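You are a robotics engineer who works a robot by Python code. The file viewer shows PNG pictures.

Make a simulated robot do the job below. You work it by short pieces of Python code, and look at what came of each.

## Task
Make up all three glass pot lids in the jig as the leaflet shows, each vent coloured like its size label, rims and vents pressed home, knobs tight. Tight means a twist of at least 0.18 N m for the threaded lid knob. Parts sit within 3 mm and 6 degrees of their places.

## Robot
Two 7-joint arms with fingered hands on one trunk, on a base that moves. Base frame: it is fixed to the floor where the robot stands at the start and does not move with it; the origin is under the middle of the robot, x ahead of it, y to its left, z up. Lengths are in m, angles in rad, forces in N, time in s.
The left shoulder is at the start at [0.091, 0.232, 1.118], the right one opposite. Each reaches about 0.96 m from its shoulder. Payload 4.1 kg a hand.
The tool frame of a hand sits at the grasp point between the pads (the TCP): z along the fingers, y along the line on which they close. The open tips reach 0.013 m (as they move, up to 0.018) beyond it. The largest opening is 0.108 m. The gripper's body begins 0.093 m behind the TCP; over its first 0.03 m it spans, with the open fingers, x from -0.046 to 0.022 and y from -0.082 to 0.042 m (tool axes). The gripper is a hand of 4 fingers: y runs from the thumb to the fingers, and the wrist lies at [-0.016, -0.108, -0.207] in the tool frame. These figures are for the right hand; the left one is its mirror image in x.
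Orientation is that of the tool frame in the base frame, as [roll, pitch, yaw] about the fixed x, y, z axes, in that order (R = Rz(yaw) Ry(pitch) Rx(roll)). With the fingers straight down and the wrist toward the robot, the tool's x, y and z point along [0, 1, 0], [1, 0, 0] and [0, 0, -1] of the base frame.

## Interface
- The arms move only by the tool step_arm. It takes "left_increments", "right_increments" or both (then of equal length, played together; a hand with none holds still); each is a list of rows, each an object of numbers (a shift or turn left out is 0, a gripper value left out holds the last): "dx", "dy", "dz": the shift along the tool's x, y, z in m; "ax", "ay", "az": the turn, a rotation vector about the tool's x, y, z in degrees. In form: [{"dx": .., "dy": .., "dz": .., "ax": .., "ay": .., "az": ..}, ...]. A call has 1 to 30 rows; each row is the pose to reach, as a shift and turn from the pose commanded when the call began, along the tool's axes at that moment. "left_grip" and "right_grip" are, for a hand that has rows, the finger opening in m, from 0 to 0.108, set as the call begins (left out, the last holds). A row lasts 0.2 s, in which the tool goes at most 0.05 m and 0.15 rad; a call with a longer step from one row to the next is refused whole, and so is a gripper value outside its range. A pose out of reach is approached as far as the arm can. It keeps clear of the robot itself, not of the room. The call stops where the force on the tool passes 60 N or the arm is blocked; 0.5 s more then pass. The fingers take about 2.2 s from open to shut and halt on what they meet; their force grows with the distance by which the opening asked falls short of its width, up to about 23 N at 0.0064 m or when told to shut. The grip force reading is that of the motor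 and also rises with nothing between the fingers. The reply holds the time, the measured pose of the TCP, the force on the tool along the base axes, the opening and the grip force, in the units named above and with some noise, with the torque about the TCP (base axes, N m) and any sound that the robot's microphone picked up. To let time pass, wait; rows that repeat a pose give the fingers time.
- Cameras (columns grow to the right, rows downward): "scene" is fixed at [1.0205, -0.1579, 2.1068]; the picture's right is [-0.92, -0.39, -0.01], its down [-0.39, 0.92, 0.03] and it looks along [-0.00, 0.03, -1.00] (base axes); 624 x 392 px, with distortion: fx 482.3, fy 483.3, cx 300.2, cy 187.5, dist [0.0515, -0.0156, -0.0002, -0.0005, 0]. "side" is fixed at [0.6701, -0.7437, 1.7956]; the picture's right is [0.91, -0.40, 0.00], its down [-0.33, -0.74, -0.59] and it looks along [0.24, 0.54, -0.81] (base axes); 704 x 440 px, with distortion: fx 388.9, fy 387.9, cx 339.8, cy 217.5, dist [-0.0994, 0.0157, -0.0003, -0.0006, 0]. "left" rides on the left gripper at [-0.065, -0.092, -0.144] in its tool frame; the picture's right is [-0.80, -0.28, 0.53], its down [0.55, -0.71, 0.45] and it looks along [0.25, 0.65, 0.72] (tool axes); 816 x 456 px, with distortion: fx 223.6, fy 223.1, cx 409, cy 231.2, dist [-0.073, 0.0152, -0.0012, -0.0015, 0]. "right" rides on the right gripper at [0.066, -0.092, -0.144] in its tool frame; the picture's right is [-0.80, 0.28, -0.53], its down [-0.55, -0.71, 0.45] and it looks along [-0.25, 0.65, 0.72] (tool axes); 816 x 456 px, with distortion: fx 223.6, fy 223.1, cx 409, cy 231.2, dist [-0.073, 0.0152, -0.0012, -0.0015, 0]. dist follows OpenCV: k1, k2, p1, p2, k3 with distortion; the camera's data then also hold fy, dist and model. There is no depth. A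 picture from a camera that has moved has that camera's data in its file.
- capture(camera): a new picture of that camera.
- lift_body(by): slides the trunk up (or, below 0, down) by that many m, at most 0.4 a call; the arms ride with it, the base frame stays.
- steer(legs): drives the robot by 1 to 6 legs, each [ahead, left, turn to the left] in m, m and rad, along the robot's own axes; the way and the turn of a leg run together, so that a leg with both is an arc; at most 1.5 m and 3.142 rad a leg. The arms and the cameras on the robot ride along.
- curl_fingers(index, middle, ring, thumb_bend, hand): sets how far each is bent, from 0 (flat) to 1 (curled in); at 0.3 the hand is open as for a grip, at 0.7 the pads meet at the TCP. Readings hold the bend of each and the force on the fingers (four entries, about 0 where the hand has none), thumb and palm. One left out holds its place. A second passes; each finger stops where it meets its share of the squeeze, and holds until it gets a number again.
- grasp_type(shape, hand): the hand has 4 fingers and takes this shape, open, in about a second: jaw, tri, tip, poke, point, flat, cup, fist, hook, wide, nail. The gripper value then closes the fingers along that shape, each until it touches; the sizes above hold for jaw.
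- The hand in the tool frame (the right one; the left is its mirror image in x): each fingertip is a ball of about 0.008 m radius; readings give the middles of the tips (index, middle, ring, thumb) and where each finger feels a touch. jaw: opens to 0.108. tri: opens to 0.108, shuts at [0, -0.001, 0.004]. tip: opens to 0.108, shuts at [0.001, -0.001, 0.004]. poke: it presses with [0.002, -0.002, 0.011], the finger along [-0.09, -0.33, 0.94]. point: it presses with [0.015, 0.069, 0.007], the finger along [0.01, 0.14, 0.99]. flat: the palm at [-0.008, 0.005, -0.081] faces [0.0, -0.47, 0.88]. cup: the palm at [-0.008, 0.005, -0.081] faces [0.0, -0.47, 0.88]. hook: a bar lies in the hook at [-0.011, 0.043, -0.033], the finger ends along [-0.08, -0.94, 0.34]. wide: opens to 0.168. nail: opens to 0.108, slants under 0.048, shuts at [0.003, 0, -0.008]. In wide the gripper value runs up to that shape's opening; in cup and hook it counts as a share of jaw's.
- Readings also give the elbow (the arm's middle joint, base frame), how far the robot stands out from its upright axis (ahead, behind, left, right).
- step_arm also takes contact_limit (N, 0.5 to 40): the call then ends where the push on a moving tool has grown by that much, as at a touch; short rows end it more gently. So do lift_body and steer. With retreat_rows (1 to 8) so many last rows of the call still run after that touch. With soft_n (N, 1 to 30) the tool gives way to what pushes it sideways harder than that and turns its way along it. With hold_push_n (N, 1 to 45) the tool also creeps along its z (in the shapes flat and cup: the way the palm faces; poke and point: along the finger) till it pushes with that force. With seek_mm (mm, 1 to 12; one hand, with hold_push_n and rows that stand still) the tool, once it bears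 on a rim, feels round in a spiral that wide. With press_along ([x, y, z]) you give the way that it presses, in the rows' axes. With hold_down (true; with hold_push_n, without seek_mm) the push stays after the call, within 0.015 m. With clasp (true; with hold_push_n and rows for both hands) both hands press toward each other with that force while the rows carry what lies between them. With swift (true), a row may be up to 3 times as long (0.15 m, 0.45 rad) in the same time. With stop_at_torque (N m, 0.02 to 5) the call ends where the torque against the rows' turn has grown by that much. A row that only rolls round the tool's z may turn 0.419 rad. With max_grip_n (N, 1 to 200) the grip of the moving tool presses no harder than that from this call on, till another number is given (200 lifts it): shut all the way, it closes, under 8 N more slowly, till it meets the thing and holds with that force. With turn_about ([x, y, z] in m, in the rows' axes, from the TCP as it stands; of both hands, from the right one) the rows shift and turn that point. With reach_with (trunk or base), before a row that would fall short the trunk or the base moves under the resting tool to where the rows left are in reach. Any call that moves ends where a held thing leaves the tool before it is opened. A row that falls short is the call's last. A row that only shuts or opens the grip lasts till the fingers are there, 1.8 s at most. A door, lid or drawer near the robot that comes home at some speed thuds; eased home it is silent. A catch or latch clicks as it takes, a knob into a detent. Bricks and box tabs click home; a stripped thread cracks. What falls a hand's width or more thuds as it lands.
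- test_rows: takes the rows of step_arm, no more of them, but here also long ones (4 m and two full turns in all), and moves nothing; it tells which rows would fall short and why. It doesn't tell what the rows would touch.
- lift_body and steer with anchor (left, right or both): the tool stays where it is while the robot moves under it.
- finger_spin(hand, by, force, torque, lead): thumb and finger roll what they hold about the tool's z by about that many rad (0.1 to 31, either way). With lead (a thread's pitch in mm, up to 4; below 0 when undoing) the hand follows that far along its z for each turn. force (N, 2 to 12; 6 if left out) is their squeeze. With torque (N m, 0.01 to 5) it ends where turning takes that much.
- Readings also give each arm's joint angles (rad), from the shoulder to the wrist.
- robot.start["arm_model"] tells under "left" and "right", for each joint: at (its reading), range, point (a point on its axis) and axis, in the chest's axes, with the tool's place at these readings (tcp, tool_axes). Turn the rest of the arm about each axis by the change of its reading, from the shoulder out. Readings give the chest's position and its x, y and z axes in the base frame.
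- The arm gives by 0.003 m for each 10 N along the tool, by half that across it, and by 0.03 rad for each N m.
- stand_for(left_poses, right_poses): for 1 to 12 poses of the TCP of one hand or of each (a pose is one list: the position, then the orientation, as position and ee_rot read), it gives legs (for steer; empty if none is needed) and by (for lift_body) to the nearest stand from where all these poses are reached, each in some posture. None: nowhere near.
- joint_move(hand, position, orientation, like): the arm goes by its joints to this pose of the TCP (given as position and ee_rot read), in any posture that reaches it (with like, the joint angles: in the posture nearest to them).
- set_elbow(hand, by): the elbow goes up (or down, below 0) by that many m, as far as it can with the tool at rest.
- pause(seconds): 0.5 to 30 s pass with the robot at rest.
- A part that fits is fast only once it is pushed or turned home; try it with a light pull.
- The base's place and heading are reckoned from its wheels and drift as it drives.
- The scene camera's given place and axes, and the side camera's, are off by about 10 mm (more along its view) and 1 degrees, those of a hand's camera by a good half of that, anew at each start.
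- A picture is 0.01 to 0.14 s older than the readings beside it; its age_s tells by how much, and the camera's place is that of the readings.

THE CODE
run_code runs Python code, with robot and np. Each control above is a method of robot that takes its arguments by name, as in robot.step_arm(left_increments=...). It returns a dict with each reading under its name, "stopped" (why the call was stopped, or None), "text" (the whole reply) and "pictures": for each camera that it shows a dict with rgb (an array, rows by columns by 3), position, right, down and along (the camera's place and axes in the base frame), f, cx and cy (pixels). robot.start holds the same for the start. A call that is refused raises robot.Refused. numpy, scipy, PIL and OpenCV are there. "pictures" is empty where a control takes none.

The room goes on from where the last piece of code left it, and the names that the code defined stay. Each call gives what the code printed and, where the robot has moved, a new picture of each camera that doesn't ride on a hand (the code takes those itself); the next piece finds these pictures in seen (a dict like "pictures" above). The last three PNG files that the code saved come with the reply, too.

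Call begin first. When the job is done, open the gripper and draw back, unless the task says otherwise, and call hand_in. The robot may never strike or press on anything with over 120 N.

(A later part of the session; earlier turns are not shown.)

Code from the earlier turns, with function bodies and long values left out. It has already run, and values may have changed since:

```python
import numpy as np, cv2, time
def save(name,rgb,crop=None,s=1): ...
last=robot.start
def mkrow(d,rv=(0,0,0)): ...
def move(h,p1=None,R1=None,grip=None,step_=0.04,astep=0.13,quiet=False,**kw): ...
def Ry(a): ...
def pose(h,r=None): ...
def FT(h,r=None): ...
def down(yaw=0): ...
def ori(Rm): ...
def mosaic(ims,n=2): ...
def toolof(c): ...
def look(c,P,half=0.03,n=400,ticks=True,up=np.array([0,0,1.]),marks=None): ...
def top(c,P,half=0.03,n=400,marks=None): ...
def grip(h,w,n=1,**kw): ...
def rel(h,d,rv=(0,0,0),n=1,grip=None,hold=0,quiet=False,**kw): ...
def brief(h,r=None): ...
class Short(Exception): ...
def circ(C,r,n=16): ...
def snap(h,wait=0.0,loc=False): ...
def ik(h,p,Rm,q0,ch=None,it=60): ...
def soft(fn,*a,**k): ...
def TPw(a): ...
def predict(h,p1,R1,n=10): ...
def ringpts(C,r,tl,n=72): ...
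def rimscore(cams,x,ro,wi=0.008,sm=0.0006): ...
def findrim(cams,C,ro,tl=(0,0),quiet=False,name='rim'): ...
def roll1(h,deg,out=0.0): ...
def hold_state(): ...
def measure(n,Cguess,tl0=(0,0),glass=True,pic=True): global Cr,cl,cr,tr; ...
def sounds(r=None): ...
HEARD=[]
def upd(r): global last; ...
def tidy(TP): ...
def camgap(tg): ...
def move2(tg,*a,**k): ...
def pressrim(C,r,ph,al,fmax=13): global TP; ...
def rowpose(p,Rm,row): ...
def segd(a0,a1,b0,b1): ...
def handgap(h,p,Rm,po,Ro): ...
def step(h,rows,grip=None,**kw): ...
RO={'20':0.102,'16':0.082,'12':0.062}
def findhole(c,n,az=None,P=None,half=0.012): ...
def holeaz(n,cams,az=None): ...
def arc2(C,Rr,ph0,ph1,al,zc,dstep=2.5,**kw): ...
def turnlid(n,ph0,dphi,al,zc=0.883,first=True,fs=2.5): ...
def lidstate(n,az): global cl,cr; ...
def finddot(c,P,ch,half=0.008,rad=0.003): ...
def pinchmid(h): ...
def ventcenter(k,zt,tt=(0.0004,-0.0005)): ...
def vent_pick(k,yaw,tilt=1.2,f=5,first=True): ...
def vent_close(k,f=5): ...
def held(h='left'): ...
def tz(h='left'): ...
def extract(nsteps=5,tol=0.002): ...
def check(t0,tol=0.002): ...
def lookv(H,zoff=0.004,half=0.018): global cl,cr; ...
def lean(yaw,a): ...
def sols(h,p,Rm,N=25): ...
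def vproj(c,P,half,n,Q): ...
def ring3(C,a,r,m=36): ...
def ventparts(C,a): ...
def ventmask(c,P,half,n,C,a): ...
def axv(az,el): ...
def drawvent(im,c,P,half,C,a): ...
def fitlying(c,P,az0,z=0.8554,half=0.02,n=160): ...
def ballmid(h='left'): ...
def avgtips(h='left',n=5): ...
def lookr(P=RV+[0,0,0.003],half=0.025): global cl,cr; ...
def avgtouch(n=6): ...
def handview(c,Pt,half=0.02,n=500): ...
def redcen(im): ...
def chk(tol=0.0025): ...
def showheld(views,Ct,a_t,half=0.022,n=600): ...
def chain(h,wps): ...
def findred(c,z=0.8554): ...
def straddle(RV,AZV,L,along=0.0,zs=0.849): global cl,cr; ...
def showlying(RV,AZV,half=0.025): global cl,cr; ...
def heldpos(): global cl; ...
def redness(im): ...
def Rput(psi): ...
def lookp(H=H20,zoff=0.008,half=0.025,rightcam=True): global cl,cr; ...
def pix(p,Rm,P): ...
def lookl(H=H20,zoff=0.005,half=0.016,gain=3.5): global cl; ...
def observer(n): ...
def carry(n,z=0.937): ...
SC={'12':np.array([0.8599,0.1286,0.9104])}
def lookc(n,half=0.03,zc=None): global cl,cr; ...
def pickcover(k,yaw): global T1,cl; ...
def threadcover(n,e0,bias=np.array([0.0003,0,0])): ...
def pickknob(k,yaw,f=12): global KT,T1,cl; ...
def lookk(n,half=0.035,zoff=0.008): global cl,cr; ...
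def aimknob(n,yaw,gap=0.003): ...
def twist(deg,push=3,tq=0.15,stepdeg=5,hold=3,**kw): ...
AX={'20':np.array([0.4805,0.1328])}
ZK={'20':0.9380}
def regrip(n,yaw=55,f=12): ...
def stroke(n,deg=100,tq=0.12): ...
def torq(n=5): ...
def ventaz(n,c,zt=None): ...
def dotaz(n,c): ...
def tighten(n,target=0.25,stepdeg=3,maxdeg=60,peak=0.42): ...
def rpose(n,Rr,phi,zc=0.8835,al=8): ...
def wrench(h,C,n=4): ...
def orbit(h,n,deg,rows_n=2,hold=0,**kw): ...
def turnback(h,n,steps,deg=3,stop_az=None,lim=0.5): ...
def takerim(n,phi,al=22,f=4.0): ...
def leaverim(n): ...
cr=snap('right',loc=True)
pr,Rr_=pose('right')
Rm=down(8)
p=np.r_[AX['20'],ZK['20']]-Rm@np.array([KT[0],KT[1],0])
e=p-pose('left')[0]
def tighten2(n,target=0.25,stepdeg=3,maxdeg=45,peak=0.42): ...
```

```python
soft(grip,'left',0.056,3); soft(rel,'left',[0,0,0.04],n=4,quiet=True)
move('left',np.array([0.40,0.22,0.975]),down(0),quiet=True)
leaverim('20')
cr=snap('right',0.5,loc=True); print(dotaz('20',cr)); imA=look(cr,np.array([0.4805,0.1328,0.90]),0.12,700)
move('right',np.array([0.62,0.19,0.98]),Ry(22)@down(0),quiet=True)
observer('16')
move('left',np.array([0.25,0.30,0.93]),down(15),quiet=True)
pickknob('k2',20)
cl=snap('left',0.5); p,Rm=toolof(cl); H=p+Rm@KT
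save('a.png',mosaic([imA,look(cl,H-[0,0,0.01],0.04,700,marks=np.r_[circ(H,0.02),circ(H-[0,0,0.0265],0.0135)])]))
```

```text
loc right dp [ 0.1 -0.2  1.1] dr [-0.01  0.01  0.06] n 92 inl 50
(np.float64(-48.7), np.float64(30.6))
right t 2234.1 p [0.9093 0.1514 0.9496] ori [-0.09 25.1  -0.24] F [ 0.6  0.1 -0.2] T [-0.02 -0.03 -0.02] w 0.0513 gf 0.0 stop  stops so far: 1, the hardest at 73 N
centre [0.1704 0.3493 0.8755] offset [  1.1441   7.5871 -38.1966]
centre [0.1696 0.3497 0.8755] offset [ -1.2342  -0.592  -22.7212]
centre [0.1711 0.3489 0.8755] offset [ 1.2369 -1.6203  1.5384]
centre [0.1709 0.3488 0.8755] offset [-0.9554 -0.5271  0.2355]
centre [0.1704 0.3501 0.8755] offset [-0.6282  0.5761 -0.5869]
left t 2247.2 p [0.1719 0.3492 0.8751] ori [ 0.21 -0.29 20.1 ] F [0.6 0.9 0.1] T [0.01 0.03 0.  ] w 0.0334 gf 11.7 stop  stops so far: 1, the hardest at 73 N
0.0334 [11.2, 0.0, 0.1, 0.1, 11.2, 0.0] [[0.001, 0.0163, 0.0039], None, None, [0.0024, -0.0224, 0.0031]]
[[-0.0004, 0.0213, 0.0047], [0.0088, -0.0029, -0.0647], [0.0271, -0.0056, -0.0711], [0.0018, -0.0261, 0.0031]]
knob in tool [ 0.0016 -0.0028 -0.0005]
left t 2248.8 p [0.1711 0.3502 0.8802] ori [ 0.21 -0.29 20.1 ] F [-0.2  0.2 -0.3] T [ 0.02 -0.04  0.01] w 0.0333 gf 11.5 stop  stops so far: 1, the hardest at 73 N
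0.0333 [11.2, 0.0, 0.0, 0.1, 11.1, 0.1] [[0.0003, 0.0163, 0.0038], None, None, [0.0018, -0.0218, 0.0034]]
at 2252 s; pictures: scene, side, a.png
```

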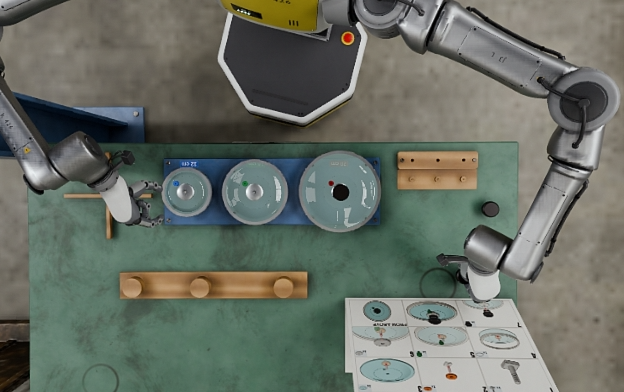

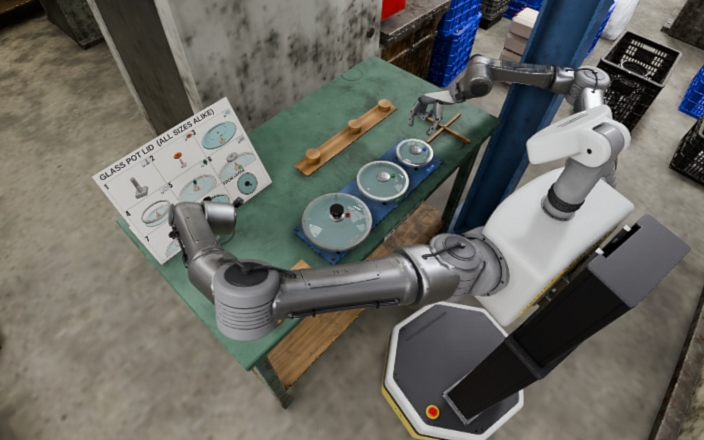

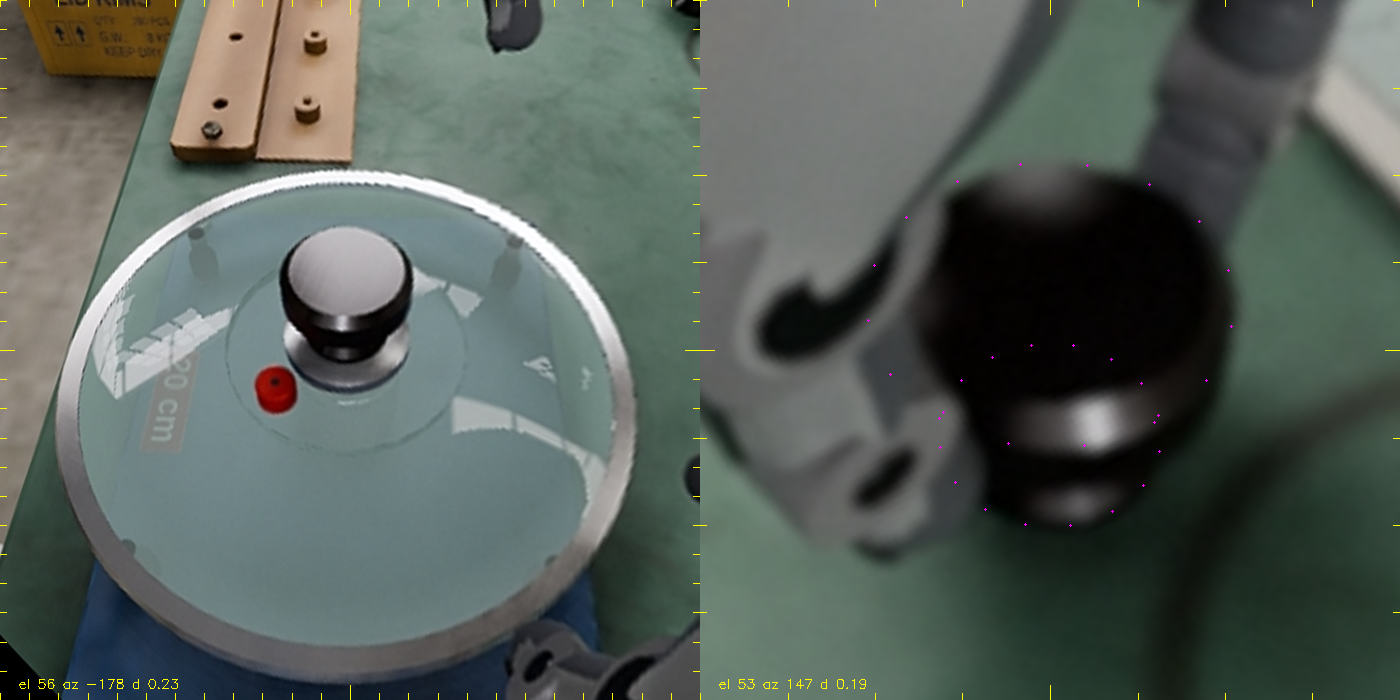

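```python
move('left',np.array([0.19,0.31,0.92]),None,step_=0.02,quiet=True); chk(0.004)
move('left',np.array([0.40,0.28,0.96]),down(10),step_=0.03,quiet=True); chk(0.004)
move('left',np.array([0.68,0.26,0.96]),down(-10),step_=0.03,quiet=True); chk(0.004)
move('left',np.array([0.69,0.132,0.957]),down(-15),step_=0.02); chk(0.004)
e=lookk('16',zoff=0.015)
```

```text
left t 2260.9 p [0.6913 0.132  0.9583] ori [ -0.32   0.11 -14.91] F [-0.7  0.3 -0.3] T [-0.02  0.01  0.  ] w 0.0341 gf 11.6 stop  stops so far: 1, the hardest at 73 N
loc left dp [ 0.2  0.3 -0. ] dr [ 0.03  0.   -0.02] n 149 inl 68
loc right dp [-0.1 -0.   0.1] dr [0.01 0.02 0.03] n 191 inl 104
tool [0.6913 0.1334 0.9579] foot off [-1.3  0.7 17.7]
0.0344 [11.0, 0.1, 0.0, 0.0, 11.0, 0.0] [[0.0005, 0.0165, 0.0036], None, None, [0.0005, -0.0223, 0.0029]]
at 2261 s; pictures: scene, side, a.png
```

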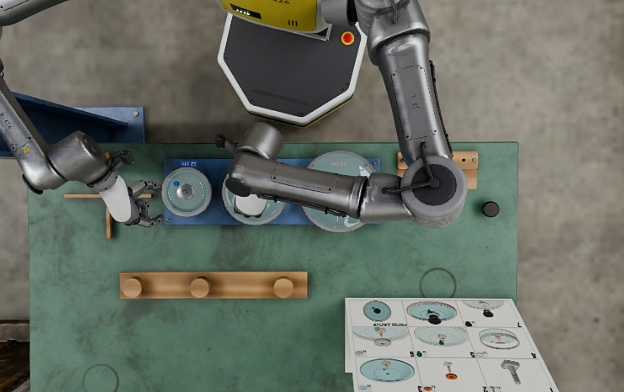

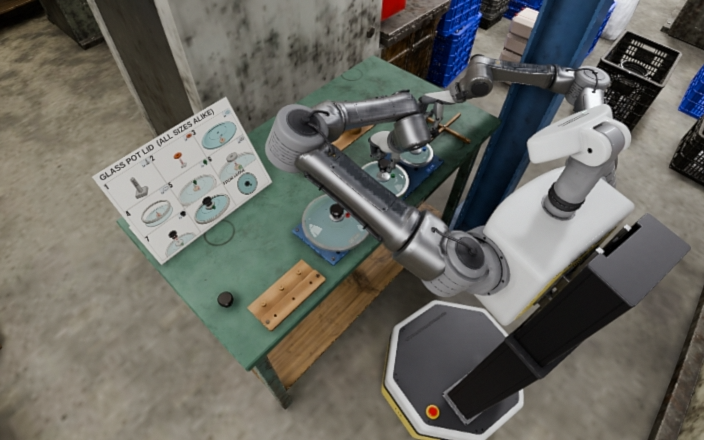

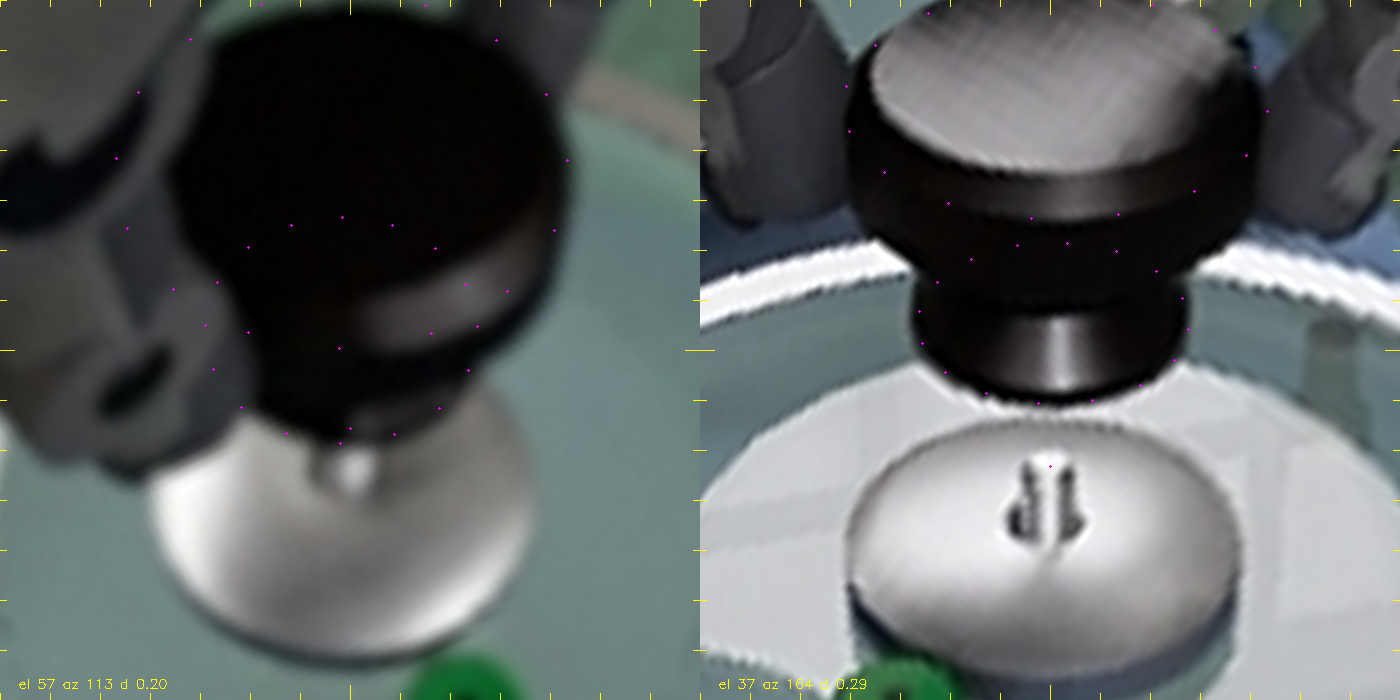

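```python
SC['16']=np.array([0.6900,0.1302,0.9147]); AX['16']=np.array([0.6902,0.1305])
e=aimknob('16',55); print(last['left_joint angles'], handgap('left',*pose('left'),*pose('right')))
r=rel('left',[e[0]*0.5,e[1]*0.5,-0.014],n=16,contact_limit=3)
e=lookk('16')
if e[2]>0.0035:
    r=twist(100,tq=0.12,stepdeg=4,hold=2)
    e=lookk('16')
```

```text
loc left dp [0.1 0.8 0.3] dr [ 0.02 -0.    0.04] n 99 inl 60
loc right dp [-0.4 -0.   0.1] dr [ 0.   -0.03  0.05] n 179 inl 103
tool [0.6871 0.135  0.9524] foot off [-1.7  2.1 12.1]
0.0327 [10.8, 0.0, 0.0, 0.0, 10.8, 0.1] [[-0.0007, 0.0162, 0.0043], None, None, [0.0014, -0.0221, 0.0024]]
loc left dp [-0.3  0.2  0.6] dr [ 0.   -0.04  0.03] n 99 inl 52
loc right dp [-0.4 -0.  -0.1] dr [ 0.01 -0.    0.03] n 181 inl 101
tool [0.6893 0.132  0.9427] foot off [ 0.6 -1.   2.4]
0.0327 [10.9, 0.0, 0.0, 0.1, 10.9, 0.0] [[-0.0004, 0.0174, 0.0044], None, None, [0.002, -0.0217, 0.0024]]
loc left dp [-0.4  0.   0.7] dr [-0.01 -0.04  0.05] n 93 inl 50
loc right dp [-0.3 -0.2  0.3] dr [ 0.   -0.05  0.01] n 177 inl 95
tool [0.6875 0.1325 0.9431] foot off [-1.3 -0.4  2.8]
0.0327 [10.9, 0.0, 0.0, 0.0, 10.9, 0.1] [[0.0001, 0.0173, 0.0032], None, None, [0.001, -0.0221, 0.0027]]
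loc left dp [-0.7  0.5  0.7] dr [ 0.01 -0.01  0.06] n 94 inl 52
loc right dp [-0.5 -0.  -0.1] dr [ 0.02 -0.01  0.03] n 175 inl 96
tool [0.6889 0.1327 0.9443] foot off [ 0.1 -0.3  4. ]
0.0327 [10.8, 0.0, 0.0, 0.0, 10.9, 0.0] [[0.0, 0.0166, 0.0033], None, None, [0.0015, -0.0218, 0.0032]]
[1.918, 0.555, -1.737, 1.73, -1.511, 1.731, -0.468] 0.0738181815349829
left t 2273.2 p [0.6895 0.134  0.9372] ori [ 0.44 -0.06 54.94] F [-1.  -1.3  1.1] T [-0.    0.02  0.  ] w 0.0327 gf 12.2 stop stopped in row 13 (left hand): the force on the tool changed by as much as was asked; the commanded pose now l stops so far: 1, the hardest at 73 N
loc left dp [ 0.2  0.4 -0.1] dr [-0.01 -0.05  0.02] n 104 inl 57
loc right dp [-0.3  0.  -0. ] dr [-0.   -0.    0.04] n 172 inl 112
tool [0.6891 0.1335 0.9367] foot off [ 0.4  0.5 -3.7]
0.0327 [11.2, 0.1, 0.0, 0.0, 11.3, 0.0] [[0.0001, 0.017, 0.0039], None, None, [0.0009, -0.0219, 0.0033]]
left t 2279.7 p [0.6922 0.1309 0.9356] ori [  0.21   0.46 -45.  ] F [-1.5 -0.1  2.9] T [0.02 0.02 0.02] w 0.0328 gf 11.1 stop  stops so far: 1, the hardest at 73 N
0.0328 [11.7, 0.0, 0.1, 0.1, 11.8, 0.2] [[0.0003, 0.0169, 0.0041], None, None, [0.0023, -0.0225, 0.0024]]
loc left dp [0.1 0.5 0.8] dr [ 0.02 -0.01 -0.02] n 109 inl 60
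loc right dp [-0.5  0.1 -0.2] dr [ 0.   -0.03  0.04] n 180 inl 100
tool [0.6931 0.1315 0.9355] foot off [-0.1  0.6 -4.8]
0.0328 [11.6, 0.1, 0.0, 0.1, 11.9, 0.0] [[0.0006, 0.0169, 0.0043], None, None, [0.0021, -0.0213, 0.0027]]
at 2280 s; pictures: scene, side, a.png
```

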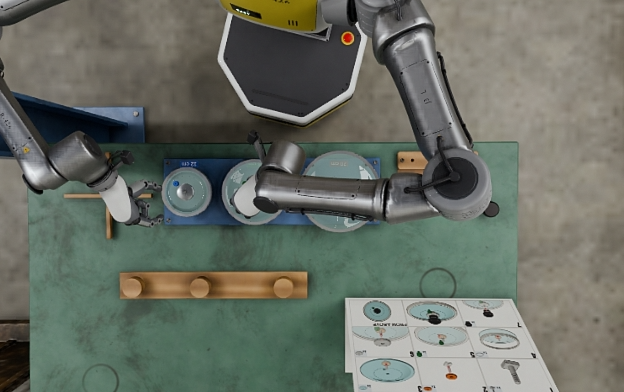

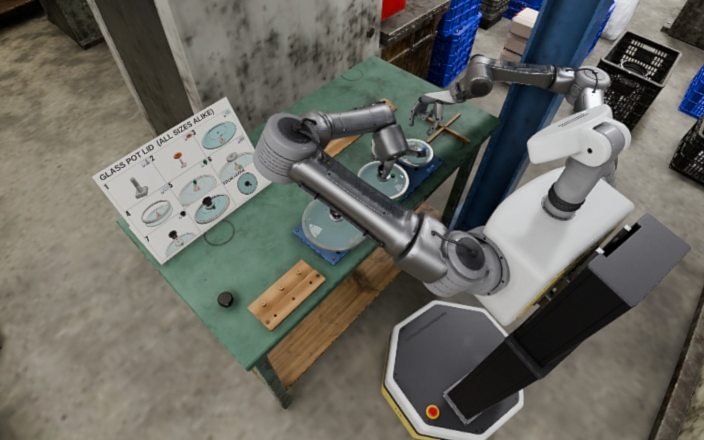

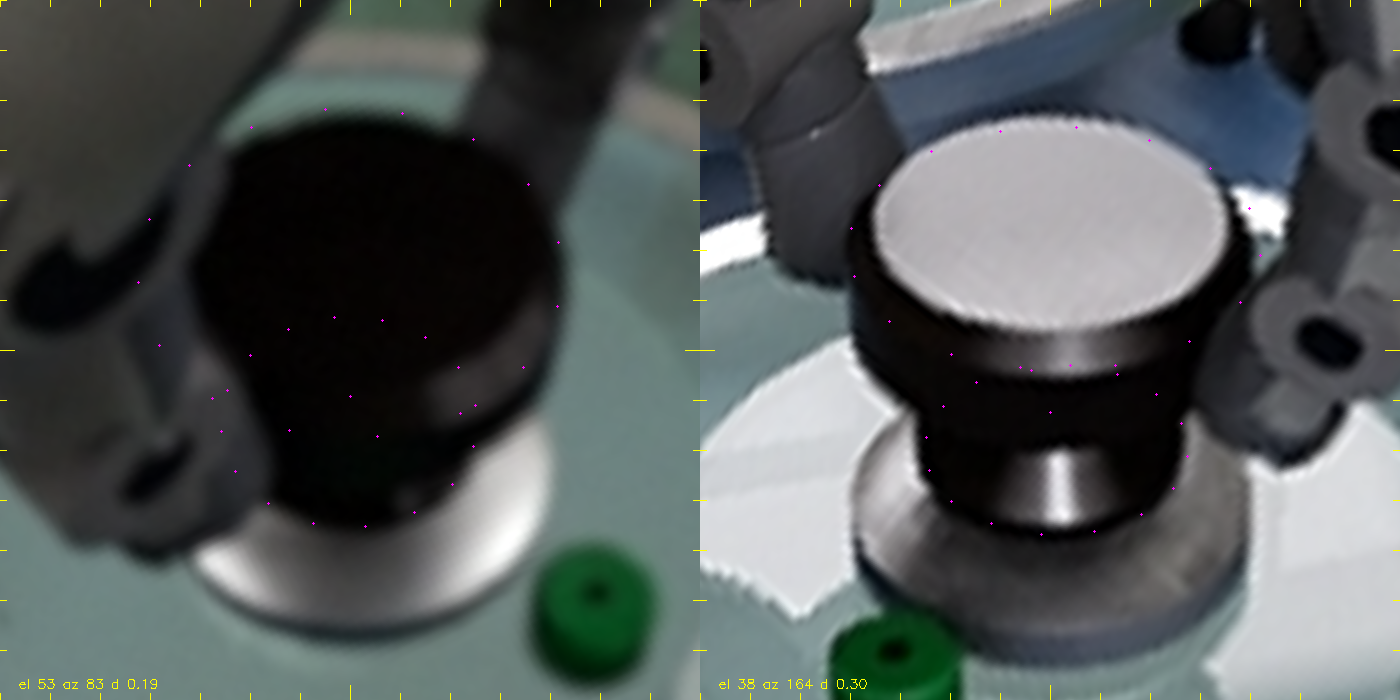

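```python
KT=np.array([0.0012,-0.0022,-0.001]); ZK['16']=0.9353
def regrip(n,yaw=55,f=12):
    soft(grip,'left',0.054,2)
    Rm=down(yaw); p=np.r_[AX[n],ZK[n]]-Rm@np.array([KT[0],KT[1],0])
    move('left',p,Rm,astep=0.14,quiet=True)
    e=p-pose('left')[0]
    if np.linalg.norm(e)>0.0013: rel('left',e*0.8,quiet=True)
    grip('left',0.0,8,max_grip_n=f)
TURNED={'16':100}
def rundown(n,k,yaw=55):
    az0=dotaz(n,snap('left',0.5,loc=False))[0]
    for i in range(k):
        ZK[n]-=0.00028; regrip(n,yaw)
        rows=[mkrow((0,0,0),(0,0,np.radians(4.0*(j+1)))) for j in range(25)]; rows+=[rows[-1]]
        r=step('left',rows,turn_about=[float(KT[0]),float(KT[1]),0.0],hold_push_n=2,stop_at_torque=0.13)
        y=ori(pose('left')[1])[2]; TURNED[n]+=yaw-y; az=dotaz(n,snap('left'))[0]; F,t=FT('left')
        print('%.0f'%TURNED[n],'z %.4f'%pose('left')[0][2],'F',F.round(1),'Tz %.2f'%t[2],'vent',az,r['stopped'])
        if r['stopped'] or abs(az-az0)>6: break
rundown('16',12)
e=lookk('16')
```

```text
200 z 0.9335 F [ 0.8 -0.8  1.6] Tz 0.02 vent -45.0 None
300 z 0.9346 F [0.5 1.6 0. ] Tz 0.00 vent -45.5 None
400 z 0.9334 F [-0.   0.2  2.4] Tz 0.03 vent -45.8 None
500 z 0.9344 F [ 2.4 -0.5  2. ] Tz 0.04 vent -44.7 None
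600 z 0.9310 F [-0.1 -0.6  1.7] Tz 0.02 vent -46.0 None
700 z 0.9315 F [-0.1 -1.   1.6] Tz 0.06 vent -45.3 None
800 z 0.9321 F [-0.2  0.4  2.5] Tz 0.04 vent -44.7 None
900 z 0.9335 F [ 1.2 -0.5  2.3] Tz 0.04 vent -45.8 None
1000 z 0.9306 F [-0.3  1.   2. ] Tz 0.01 vent -45.8 None
1100 z 0.9313 F [-0.5  1.   2.4] Tz 0.07 vent -46.3 None
1200 z 0.9316 F [0.8 2.2 1.1] Tz 0.04 vent -46.3 None
1300 z 0.9296 F [ 2.7 -2.7  1.3] Tz 0.05 vent -45.3 None
loc left dp [-0.6 -0.6  1. ] dr [-0.    0.01  0.  ] n 119 inl 60
loc right dp [-0.2  0.8 -0.2] dr [ 0.02 -0.02  0.08] n 184 inl 103
tool [0.6931 0.1307 0.9314] foot off [ 0.8 -0.2 -9. ]
0.0341 [11.7, 0.0, 0.0, 0.1, 10.8, 0.0] [[0.0006, 0.0171, 0.0038], None, None, [0.0012, -0.0217, 0.0025]]
at 2447 s; pictures: scene, side, a.png
```

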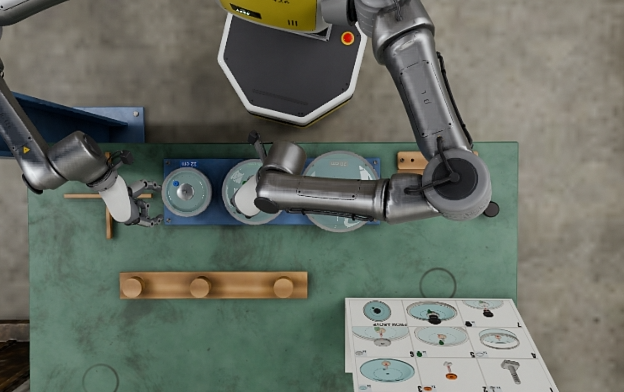

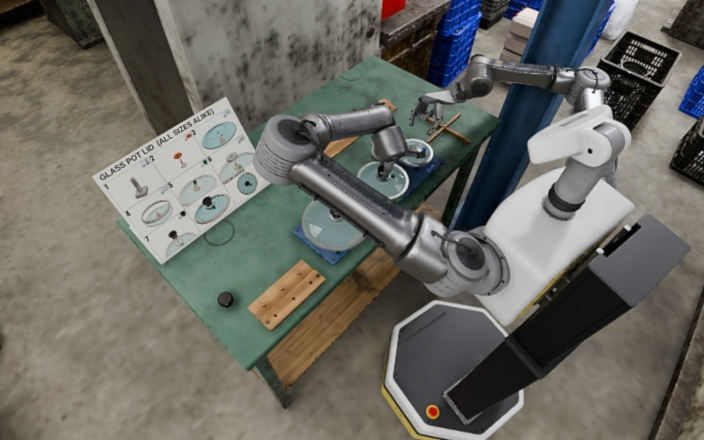

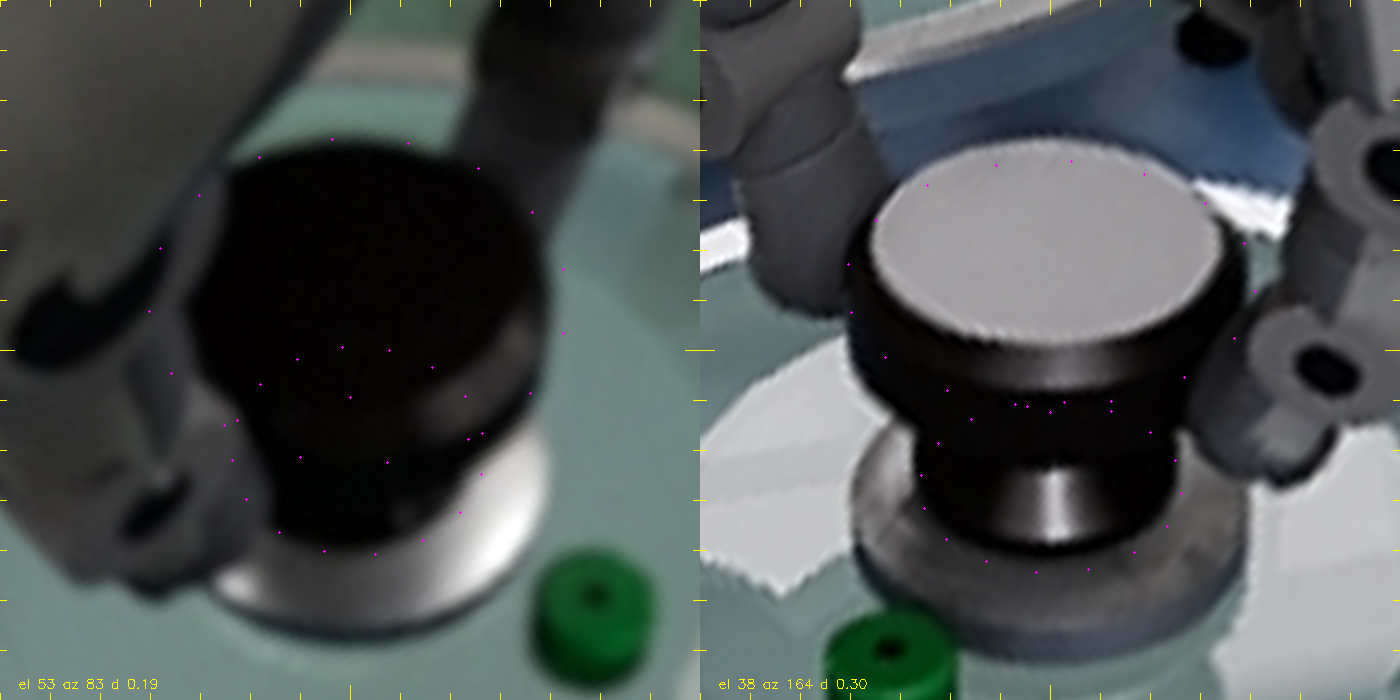

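```python
soft(grip,'left',0.054,2)
q0=np.array(last['right_joint angles'])
for n in ('16','12'):
  for al in (15,25):
    for phi in (0,15,25,35,45):
        p,Rm=rpose(n,RO[n]+0.006,phi,al=al); q,pts=ik('right',p,Rm,q0)
        g=[round(handgap('left',np.r_[AX.get(n,SC[n][:2]),SC[n][2]+0.016],down(y),p,Rm),3) for y in (25,10,-10,-45)]
        print(n,al,phi,None if q is None else (q.round(2),pts[3].round(2)),g)
```

```text
16 15 0 (array([ 1.26,  0.91, -1.17,  2.06, -2.2 ,  1.15, -1.74]), array([ 1.14, -0.1 ,  1.11])) [np.float64(-0.026), np.float64(-0.022), np.float64(-0.01), np.float64(0.036)]
16 15 15 (array([ 1.25,  0.91, -1.18,  1.9 , -2.  ,  0.94, -2.18]), array([ 1.15, -0.1 ,  1.11])) [np.float64(-0.022), np.float64(-0.015), np.float64(0.007), np.float64(0.034)]
16 15 25 (array([ 1.22,  0.88, -1.15,  1.78, -1.82,  0.89, -2.52]), array([ 1.14, -0.1 ,  1.09])) [np.float64(-0.019), np.float64(-0.006), np.float64(0.022), np.float64(0.032)]
16 15 35 (array([ 1.2 ,  0.83, -1.13,  1.66, -1.64,  0.88, -2.86]), array([ 1.13, -0.09,  1.08])) [np.float64(-0.01), np.float64(0.007), np.float64(0.036), np.float64(0.031)]
16 15 45 None [np.float64(-0.0), np.float64(0.022), np.float64(0.035), np.float64(0.029)]
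16 25 0 (array([ 1.17,  0.97, -1.12,  2.05, -2.16,  0.97, -1.76]), array([ 1.17, -0.13,  1.1 ])) [np.float64(-0.004), np.float64(-0.017), np.float64(0.0), np.float64(0.041)]
16 25 15 (array([ 1.15,  0.94, -1.12,  1.84, -1.84,  0.81, -2.3 ]), array([ 1.16, -0.13,  1.08])) [np.float64(-0.017), np.float64(-0.007), np.float64(0.027), np.float64(0.039)]
16 25 25 (array([ 1.13,  0.89, -1.1 ,  1.71, -1.62,  0.81, -2.67]), array([ 1.15, -0.12,  1.07])) [np.float64(-0.013), np.float64(0.009), np.float64(0.042), np.float64(0.037)]
16 25 35 None [np.float64(0.0), np.float64(0.027), np.float64(0.041), np.float64(0.036)]
16 25 45 None [np.float64(0.017), np.float64(0.042), np.float64(0.04), np.float64(0.034)]
Traceback (most recent call last):
  File "code285", line 6, in <module>
    p,Rm=rpose(n,RO[n]+0.006,phi,al=al); q,pts=ik('right',p,Rm,q0)
         ~~~~~^^^^^^^^^^^^^^^^^^^^^^^^^
  File "code275", line 4, in rpose
    def rpose(n,Rr,phi,zc=0.8835,al=8): return cradle2(AX[n],Rr,phi,al,zc,TP)['right']
                                                       ~~^^^
KeyError: '12'
at 2449 s; pictures: scene, side
```

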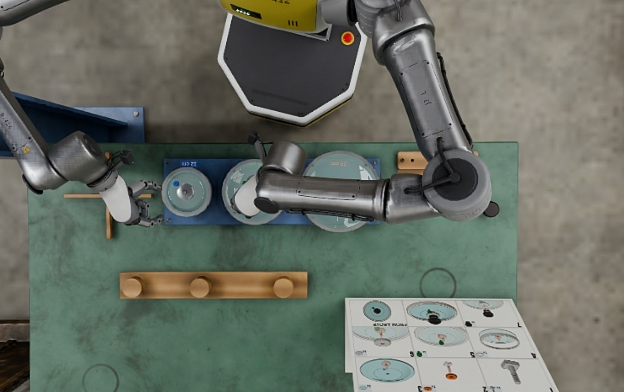

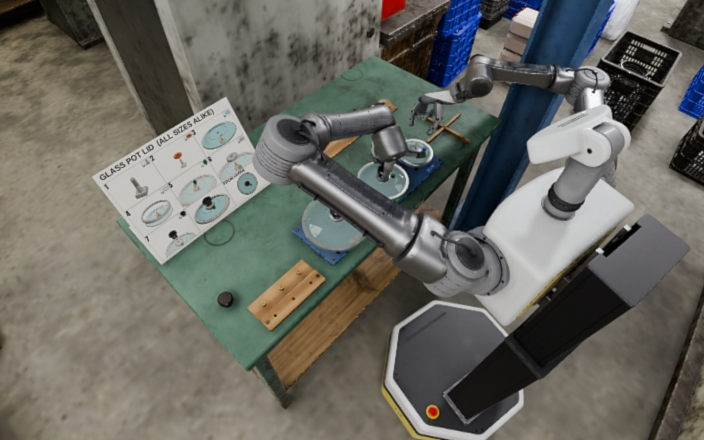

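```python
n='16'; ZK[n]=0.9313; regrip(n,45)
rows=[mkrow((0,0,0),(0,0,np.radians(4.0*(j+1)))) for j in range(23)]; rows+=[rows[-1]]
r=step('left',rows,turn_about=[float(KT[0]),float(KT[1]),0.0],hold_push_n=2,stop_at_torque=0.13)
y=ori(pose('left')[1])[2]; TURNED[n]+=45-y; print(TURNED[n],dotaz(n,snap('left')),FT('left'),r['stopped'])
soft(grip,'left',0.054,2)
def takerim(n,phi,al=25,f=4.5):
    ro=RO[n]; p,Rm=rpose(n,ro+0.0125,phi,al=al)
    if not chain('right',[(p+[0.01,0,0.06],Rm),(p,Rm)]): raise Short('ik')
    move('right',p+[0.01,0,0.06],Rm,quiet=True); move('right',p+[0,0,0.025],Rm,quiet=True); r=move('right',p,Rm,step_=0.006,contact_limit=2,quiet=True)
    if r['stopped']: raise Short('touched on the way down')
    e=axv(phi,0)
    for k in range(18):
        F,M=wrench('right',AX[n],1); fr=F@e
        if fr>f: break
        soft(rel,'right',-e*(0.0013 if k<2 else 0.0005),quiet=True)
    print('Fr %.1f'%fr,F.round(1),last['right_finger forces'],last.get('right_touch'))
takerim('16',25)
print(handgap('left',*pose('left'),*pose('right')),[round(handgap('left',pose('left')[0],down(y),*pose('right')),3) for y in (0,-5,-10,-70)])
print(chain('left',[(pose('left')[0],down(-8)),(pose('left')[0],down(-70))]))
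cr=snap('right',loc=True); print(dotaz('16',cr)); save('a.png',cr['rgb'])
```

```text
1391.72 (np.float64(-47.6), np.float64(31.7)) (array([ 1.023, -1.419,  0.7  ]), array([ 0.038 , -0.0381,  0.09  ])) stopped in row 24 (left hand): the torque grew by the amount asked; the commanded pose is now the measured one
[0.781 0.168 0.947] [ 1.19  0.94 -1.05  1.71 -1.52  0.89 -2.7 ] margin 0.31 elbow [ 1.16 -0.12  1.1 ] wrist [0.92 0.11 1.13]
[0.771 0.168 0.887] [ 1.12  0.89 -1.1   1.69 -1.6   0.81 -2.7 ] margin 0.30 elbow [ 1.15 -0.12  1.07] wrist [0.91 0.11 1.07]
Fr 4.9 [ 4.9  1.  -0.8] [0.2, 0.0, 0.1, 0.0, 4.3, 0.0] [None, None, None, [0.0017, -0.0318, 0.005]]
0.03269874655696876 [np.float64(0.024), np.float64(0.033), np.float64(0.038), np.float64(0.029)]
[0.693 0.132 0.93 ] [ 1.86  0.78 -1.67  2.07 -1.99  1.33 -1.24] margin 0.41 elbow [0.38 0.12 1.29] wrist [0.66 0.03 1.14]
[0.693 0.132 0.93 ] [ 1.79  1.03 -1.79  1.98 -1.61  0.54 -2.73] margin 0.28 elbow [0.29 0.11 1.28] wrist [0.59 0.11 1.14]
True
loc right dp [0.6 0.9 0.5] dr [ 0.03 -0.05  0.13] n 151 inl 82
(np.float64(-51.5), np.float64(34.7))
at 2484 s; pictures: scene, side, a.png
```

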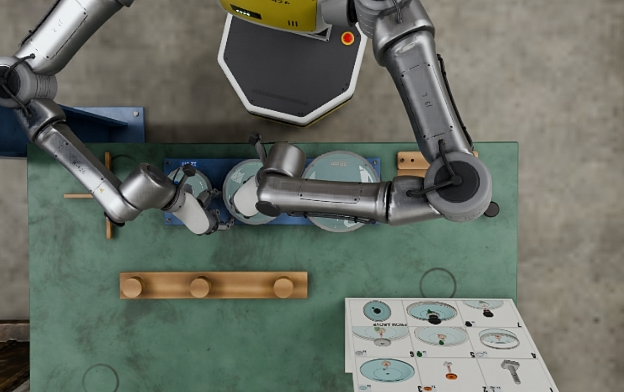

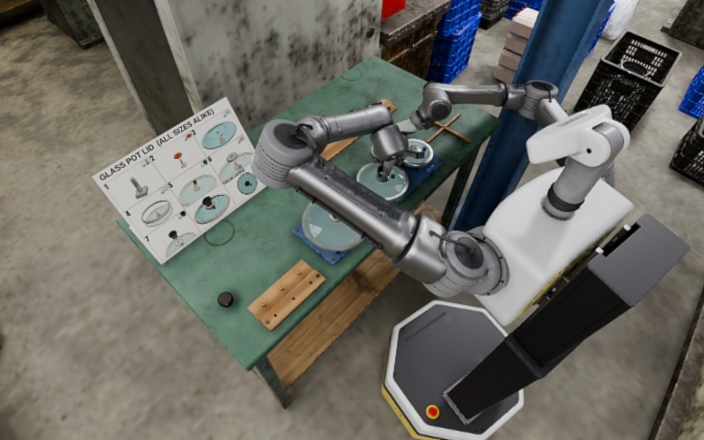

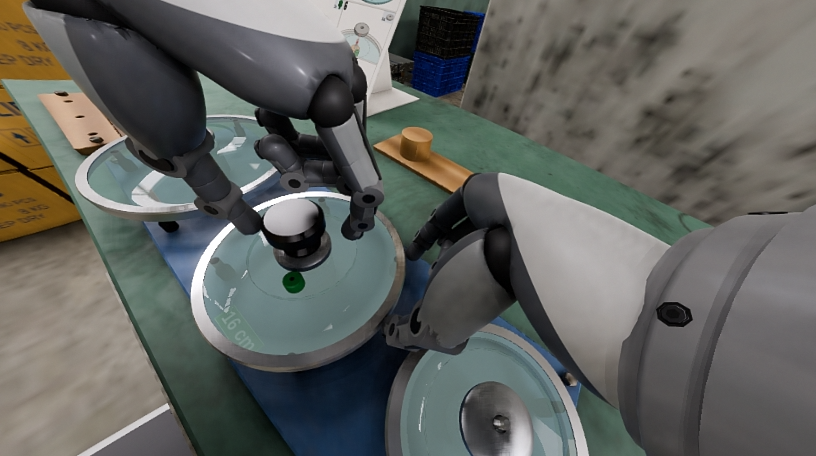

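```python
soft(rel,'right',-axv(25,0)*0.0004,quiet=True); print(wrench('right',AX['16'],2))
ZK['16']=0.9310; regrip('16',-8,f=21); brief('left'); held()
def tighten2(n,target=0.25,stepdeg=3,maxdeg=45,peak=0.42):
    tot=0; log=[]
    while tot<maxdeg:
        rows=[mkrow((0,0,0),(0,0,np.radians(stepdeg)*(i+1)/2)) for i in range(2)]
        r=step('left',rows,turn_about=[float(KT[0]),float(KT[1]),0.0]); tot+=stepdeg; t0=FT('left')[1][2]
        a=[];M=[]
        for i in range(4):
            F,m=wrench('right',AX[n],1); M.append(m); a.append(FT('left')[1][2])
        t=np.mean(a); log.append((tot,t,np.mean(M)))
        print(tot,'yaw %.1f'%ori(pose('left')[1])[2],'Tz %.3f (%.2f)'%(t,t0),'rim M %.3f'%np.mean(M),'Fr',F.round(1),'Fl',FT('left')[0].round(1),'vent %.1f'%dotaz(n,snap('left'))[0],r['stopped'])
        if t>=target or t0>=peak or r['stopped']: break
    return log
log=tighten2('16',0.32,4,60); print(HEARD[-1:])
```

```text
(array([ 4.3497,  0.1559, -0.595 ]), -0.01877717828622253)
left t 2490.0 p [0.6912 0.1322 0.9297] ori [-0.26 -0.23 -8.2 ] F [-3.4 -0.6 -0.6] T [0.   0.03 0.04] w 0.0335 gf 20.9 stop  stops so far: 1, the hardest at 73 N
0.0335 [17.5, 0.0, 0.0, 0.1, 19.5, 0.1] [[-0.0019, 0.0167, 0.0042], None, None, [0.0005, -0.0219, 0.0033]]
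4 yaw -12.0 Tz 0.053 (0.07) rim M -0.069 Fr [ 5.3 -0.2 -0.1] Fl [-2.1 -1.9  0.3] vent 135.0 None
8 yaw -16.0 Tz 0.070 (0.05) rim M 0.016 Fr [ 4.7  0.6 -0.1] Fl [-1.1  0.   0. ] vent 135.0 None
12 yaw -20.0 Tz 0.073 (0.07) rim M -0.004 Fr [5.6 0.3 0.1] Fl [-2.5  0.4 -0.5] vent 135.0 None
16 yaw -23.9 Tz 0.085 (0.04) rim M -0.026 Fr [ 5.3 -0.6 -0.1] Fl [-0.7 -3.4 -0.8] vent -49.5 None
20 yaw -27.8 Tz 0.065 (0.10) rim M -0.026 Fr [ 5.  -0.  -0.1] Fl [-1.4 -0.6  0.6] vent 135.0 None
Traceback (most recent call last):
  File "code287", line 15, in <module>
    log=tighten2('16',0.32,4,60); print(HEARD[-1:])
  File "code287", line 12, in tighten2
    print(tot,'yaw %.1f'%ori(pose('left')[1])[2],'Tz %.3f (%.2f)'%(t,t0),'rim M %.3f'%np.mean(M),'Fr',F.round(1),'Fl',FT('left')[0].round(1),'vent %.1f'%dotaz(n,snap('left'))[0],r['stopped'])
                                                                                                                                                         ~~~~~^^^^^^^^^^^^^^^^
  File "code270", line 5, in dotaz
    k,lab,st,cen=cv2.connectedComponentsWithStats(m); i=1+np.argmax(st[1:,4]); hull=cv2.convexHull(np.argwhere(lab==i)[:,::-1].astype(np.int32))
                                                          ~~~~~~~~~^^^^^^^^^^
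ValueError: attempt to get argmax of an empty sequence
at 2508 s; pictures: scene, side
```

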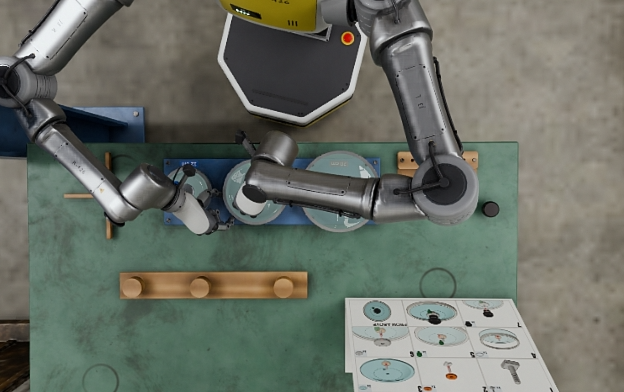

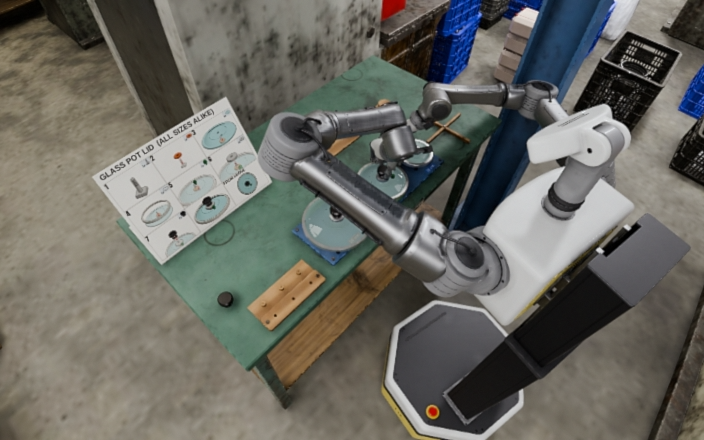

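```python
_dotaz=dotaz
def dotaz(n,c):
    try: return _dotaz(n,c)
    except Exception: return (np.nan,np.nan)
def tighten2(n,target=0.25,stepdeg=3,maxdeg=45,peak=0.42):
    tot=0; log=[]
    while tot<maxdeg:
        rows=[mkrow((0,0,0),(0,0,np.radians(stepdeg)*(i+1)/2)) for i in range(2)]
        r=step('left',rows,turn_about=[float(KT[0]),float(KT[1]),0.0]); tot+=stepdeg; t0=FT('left')[1][2]
        a=[];M=[]
        for i in range(4):
            F,m=wrench('right',AX[n],1); M.append(m); a.append(FT('left')[1][2])
        t=np.mean(a); log.append((tot,t,np.mean(M)))
        print(tot,'yaw %.1f'%ori(pose('left')[1])[2],'Tz %.3f (%.2f)'%(t,t0),'rim M %.3f'%np.mean(M),'Fr',F.round(1),'Fl',FT('left')[0].round(1),'vent %.1f'%dotaz(n,snap('right'))[0],r['stopped'])
        if t>=target or t0>=peak or r['stopped']: break
    return log
log=tighten2('16',0.32,4,36); print(HEARD[-1:])
```

```text
4 yaw -36.1 Tz 0.090 (0.10) rim M -0.028 Fr [5.7 1.1 0.8] Fl [-0.8 -1.6 -0.9] vent -48.7 None
8 yaw -39.8 Tz 0.105 (0.07) rim M -0.038 Fr [5.1 0.6 0.3] Fl [-2.2 -3.5 -0.7] vent -48.3 None
12 yaw -43.7 Tz 0.095 (0.08) rim M -0.029 Fr [4.9 0.7 0.4] Fl [-1.9 -3.4  0.2] vent -53.9 None
16 yaw -48.0 Tz 0.108 (0.09) rim M -0.018 Fr [ 4.9  0.4 -0. ] Fl [-0.4 -2.3 -0.4] vent 135.0 None
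20 yaw -51.8 Tz 0.110 (0.14) rim M -0.057 Fr [4.5 0.4 0.7] Fl [-3.3 -2.5 -0.4] vent -53.1 None
24 yaw -55.8 Tz 0.085 (0.13) rim M -0.070 Fr [4.4 0.8 0. ] Fl [-0.4 -1.9 -0.3] vent -54.4 None
28 yaw -59.7 Tz 0.148 (0.12) rim M -0.056 Fr [4.7 0.3 0.3] Fl [-3.1 -3.4  0.3] vent 135.0 None
32 yaw -63.7 Tz 0.130 (0.14) rim M -0.101 Fr [ 5.4  0.3 -0.1] Fl [-4.3 -2.6 -0.4] vent -55.3 None
36 yaw -67.8 Tz 0.160 (0.17) rim M -0.056 Fr [ 5.4  0.7 -0.1] Fl [-2.8 -4.   0. ] vent -55.4 None
[(1551.8, 'heard: snap')]
at 2534 s; pictures: scene, side
```

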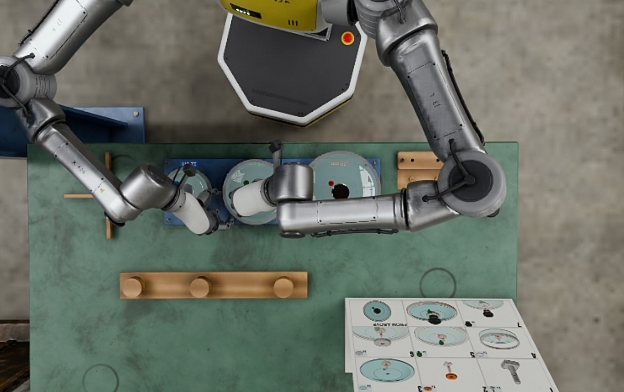

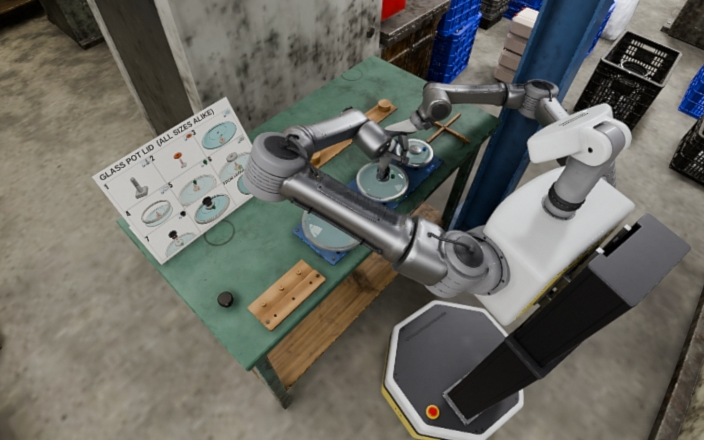

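```python
soft(grip,'left',0.054,2); cl=snap('left',0.5,loc=True); cr=snap('right',loc=True); print(dotaz('16',cl),dotaz('16',cr))
im=top(cr,np.array([AX['16'][0],AX['16'][1],0.9072]),0.05,500)
regrip('16',-8,f=21); brief('left'); held(); print(wrench('right',AX['16'],2))
log=tighten2('16',0.33,4,60); print(HEARD[-1:])
cr=snap('right',loc=True); save('a.png',mosaic([im,top(cr,np.array([AX['16'][0],AX['16'][1],0.9072]),0.05,500)]))
```

```text
loc left dp [-0.1  0.   0.1] dr [ 0.02  0.   -0.01] n 121 inl 60
loc right dp [0.2 0.9 1.1] dr [ 0.01 -0.05  0.08] n 153 inl 83
(np.float64(-56.4), np.float64(32.9)) (np.float64(-52.6), np.float64(32.2))
left t 2542.1 p [0.6899 0.1317 0.9297] ori [ 0.26  0.34 -8.14] F [-1.4 -0.  -0.7] T [-0.03  0.   -0.03] w 0.0309 gf 21.0 stop  stops so far: 1, the hardest at 73 N
0.0309 [19.9, 0.0, 0.0, 0.0, 20.1, 0.0] [[0.0003, 0.0158, 0.004], None, None, [0.002, -0.0223, 0.0032]]
(array([ 3.3907,  0.4318, -0.245 ]), 0.04197382994980267)
4 yaw -11.8 Tz 0.093 (0.10) rim M -0.069 Fr [ 4.2 -0.3  0. ] Fl [-1.3  0.6  0.5] vent -48.7 None
8 yaw -15.9 Tz 0.088 (0.12) rim M -0.033 Fr [ 4.2  0.6 -0.1] Fl [-2.5  0.4 -0.2] vent 135.0 None
12 yaw -20.0 Tz 0.118 (0.12) rim M -0.047 Fr [ 3.4 -0.8 -0.1] Fl [-0.1  3.2  0.1] vent -48.5 None
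16 yaw -23.7 Tz 0.115 (0.10) rim M -0.053 Fr [ 4.3  0.1 -0.1] Fl [-0.8  0.4 -0.2] vent 135.0 None
20 yaw -27.9 Tz 0.113 (0.13) rim M -0.064 Fr [ 4.1 -0.1  0.4] Fl [-2.2  2.4  0. ] vent -49.7 None
24 yaw -31.6 Tz 0.168 (0.17) rim M -0.089 Fr [ 3.6 -0.3  0.4] Fl [ 0.1 -0.6  0.3] vent 135.0 None
28 yaw -36.1 Tz 0.068 (0.15) rim M 0.001 Fr [4.8 1.  0.1] Fl [-3.9  1.6  0.5] vent 135.0 None
32 yaw -39.8 Tz 0.143 (0.16) rim M -0.066 Fr [ 3.7 -0.   0.2] Fl [-0.5 -0.1 -0.3] vent nan None
36 yaw -43.8 Tz 0.178 (0.18) rim M -0.098 Fr [ 3.6 -0.6  0.3] Fl [ 0.  -0.7 -0.4] vent -59.6 None
40 yaw -47.7 Tz 0.183 (0.21) rim M -0.096 Fr [ 4.5 -0.4  0.5] Fl [ 1.  -0.7  0. ] vent 135.0 None
44 yaw -51.5 Tz 0.203 (0.25) rim M -0.108 Fr [ 3.8 -0.5  0.8] Fl [ 0.1 -0.9  0.2] vent 135.0 None
48 yaw -56.1 Tz 0.003 (0.21) rim M -0.024 Fr [ 5.7  2.7 -0.5] Fl [-2.1 -0.3 -0.2] vent -57.0 None
52 yaw -60.1 Tz -0.050 (-0.06) rim M 0.125 Fr [4.  1.6 0.1] Fl [0.6 0.7 0.1] vent 135.0 None
56 yaw -63.8 Tz 0.085 (0.12) rim M -0.052 Fr [ 4.7 -0.5  0.7] Fl [-0.  -1.6 -0.9] vent -58.7 None
60 yaw -67.7 Tz 0.255 (0.27) rim M -0.180 Fr [ 5.4 -2.2  0.8] Fl [-0.2  1.9 -0.7] vent -53.1 None
[(1551.8, 'heard: snap')]
loc right dp [-0.   0.6  1. ] dr [ 0.02 -0.01  0.1 ] n 157 inl 86
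at 2588 s; pictures: scene, side, a.png
```

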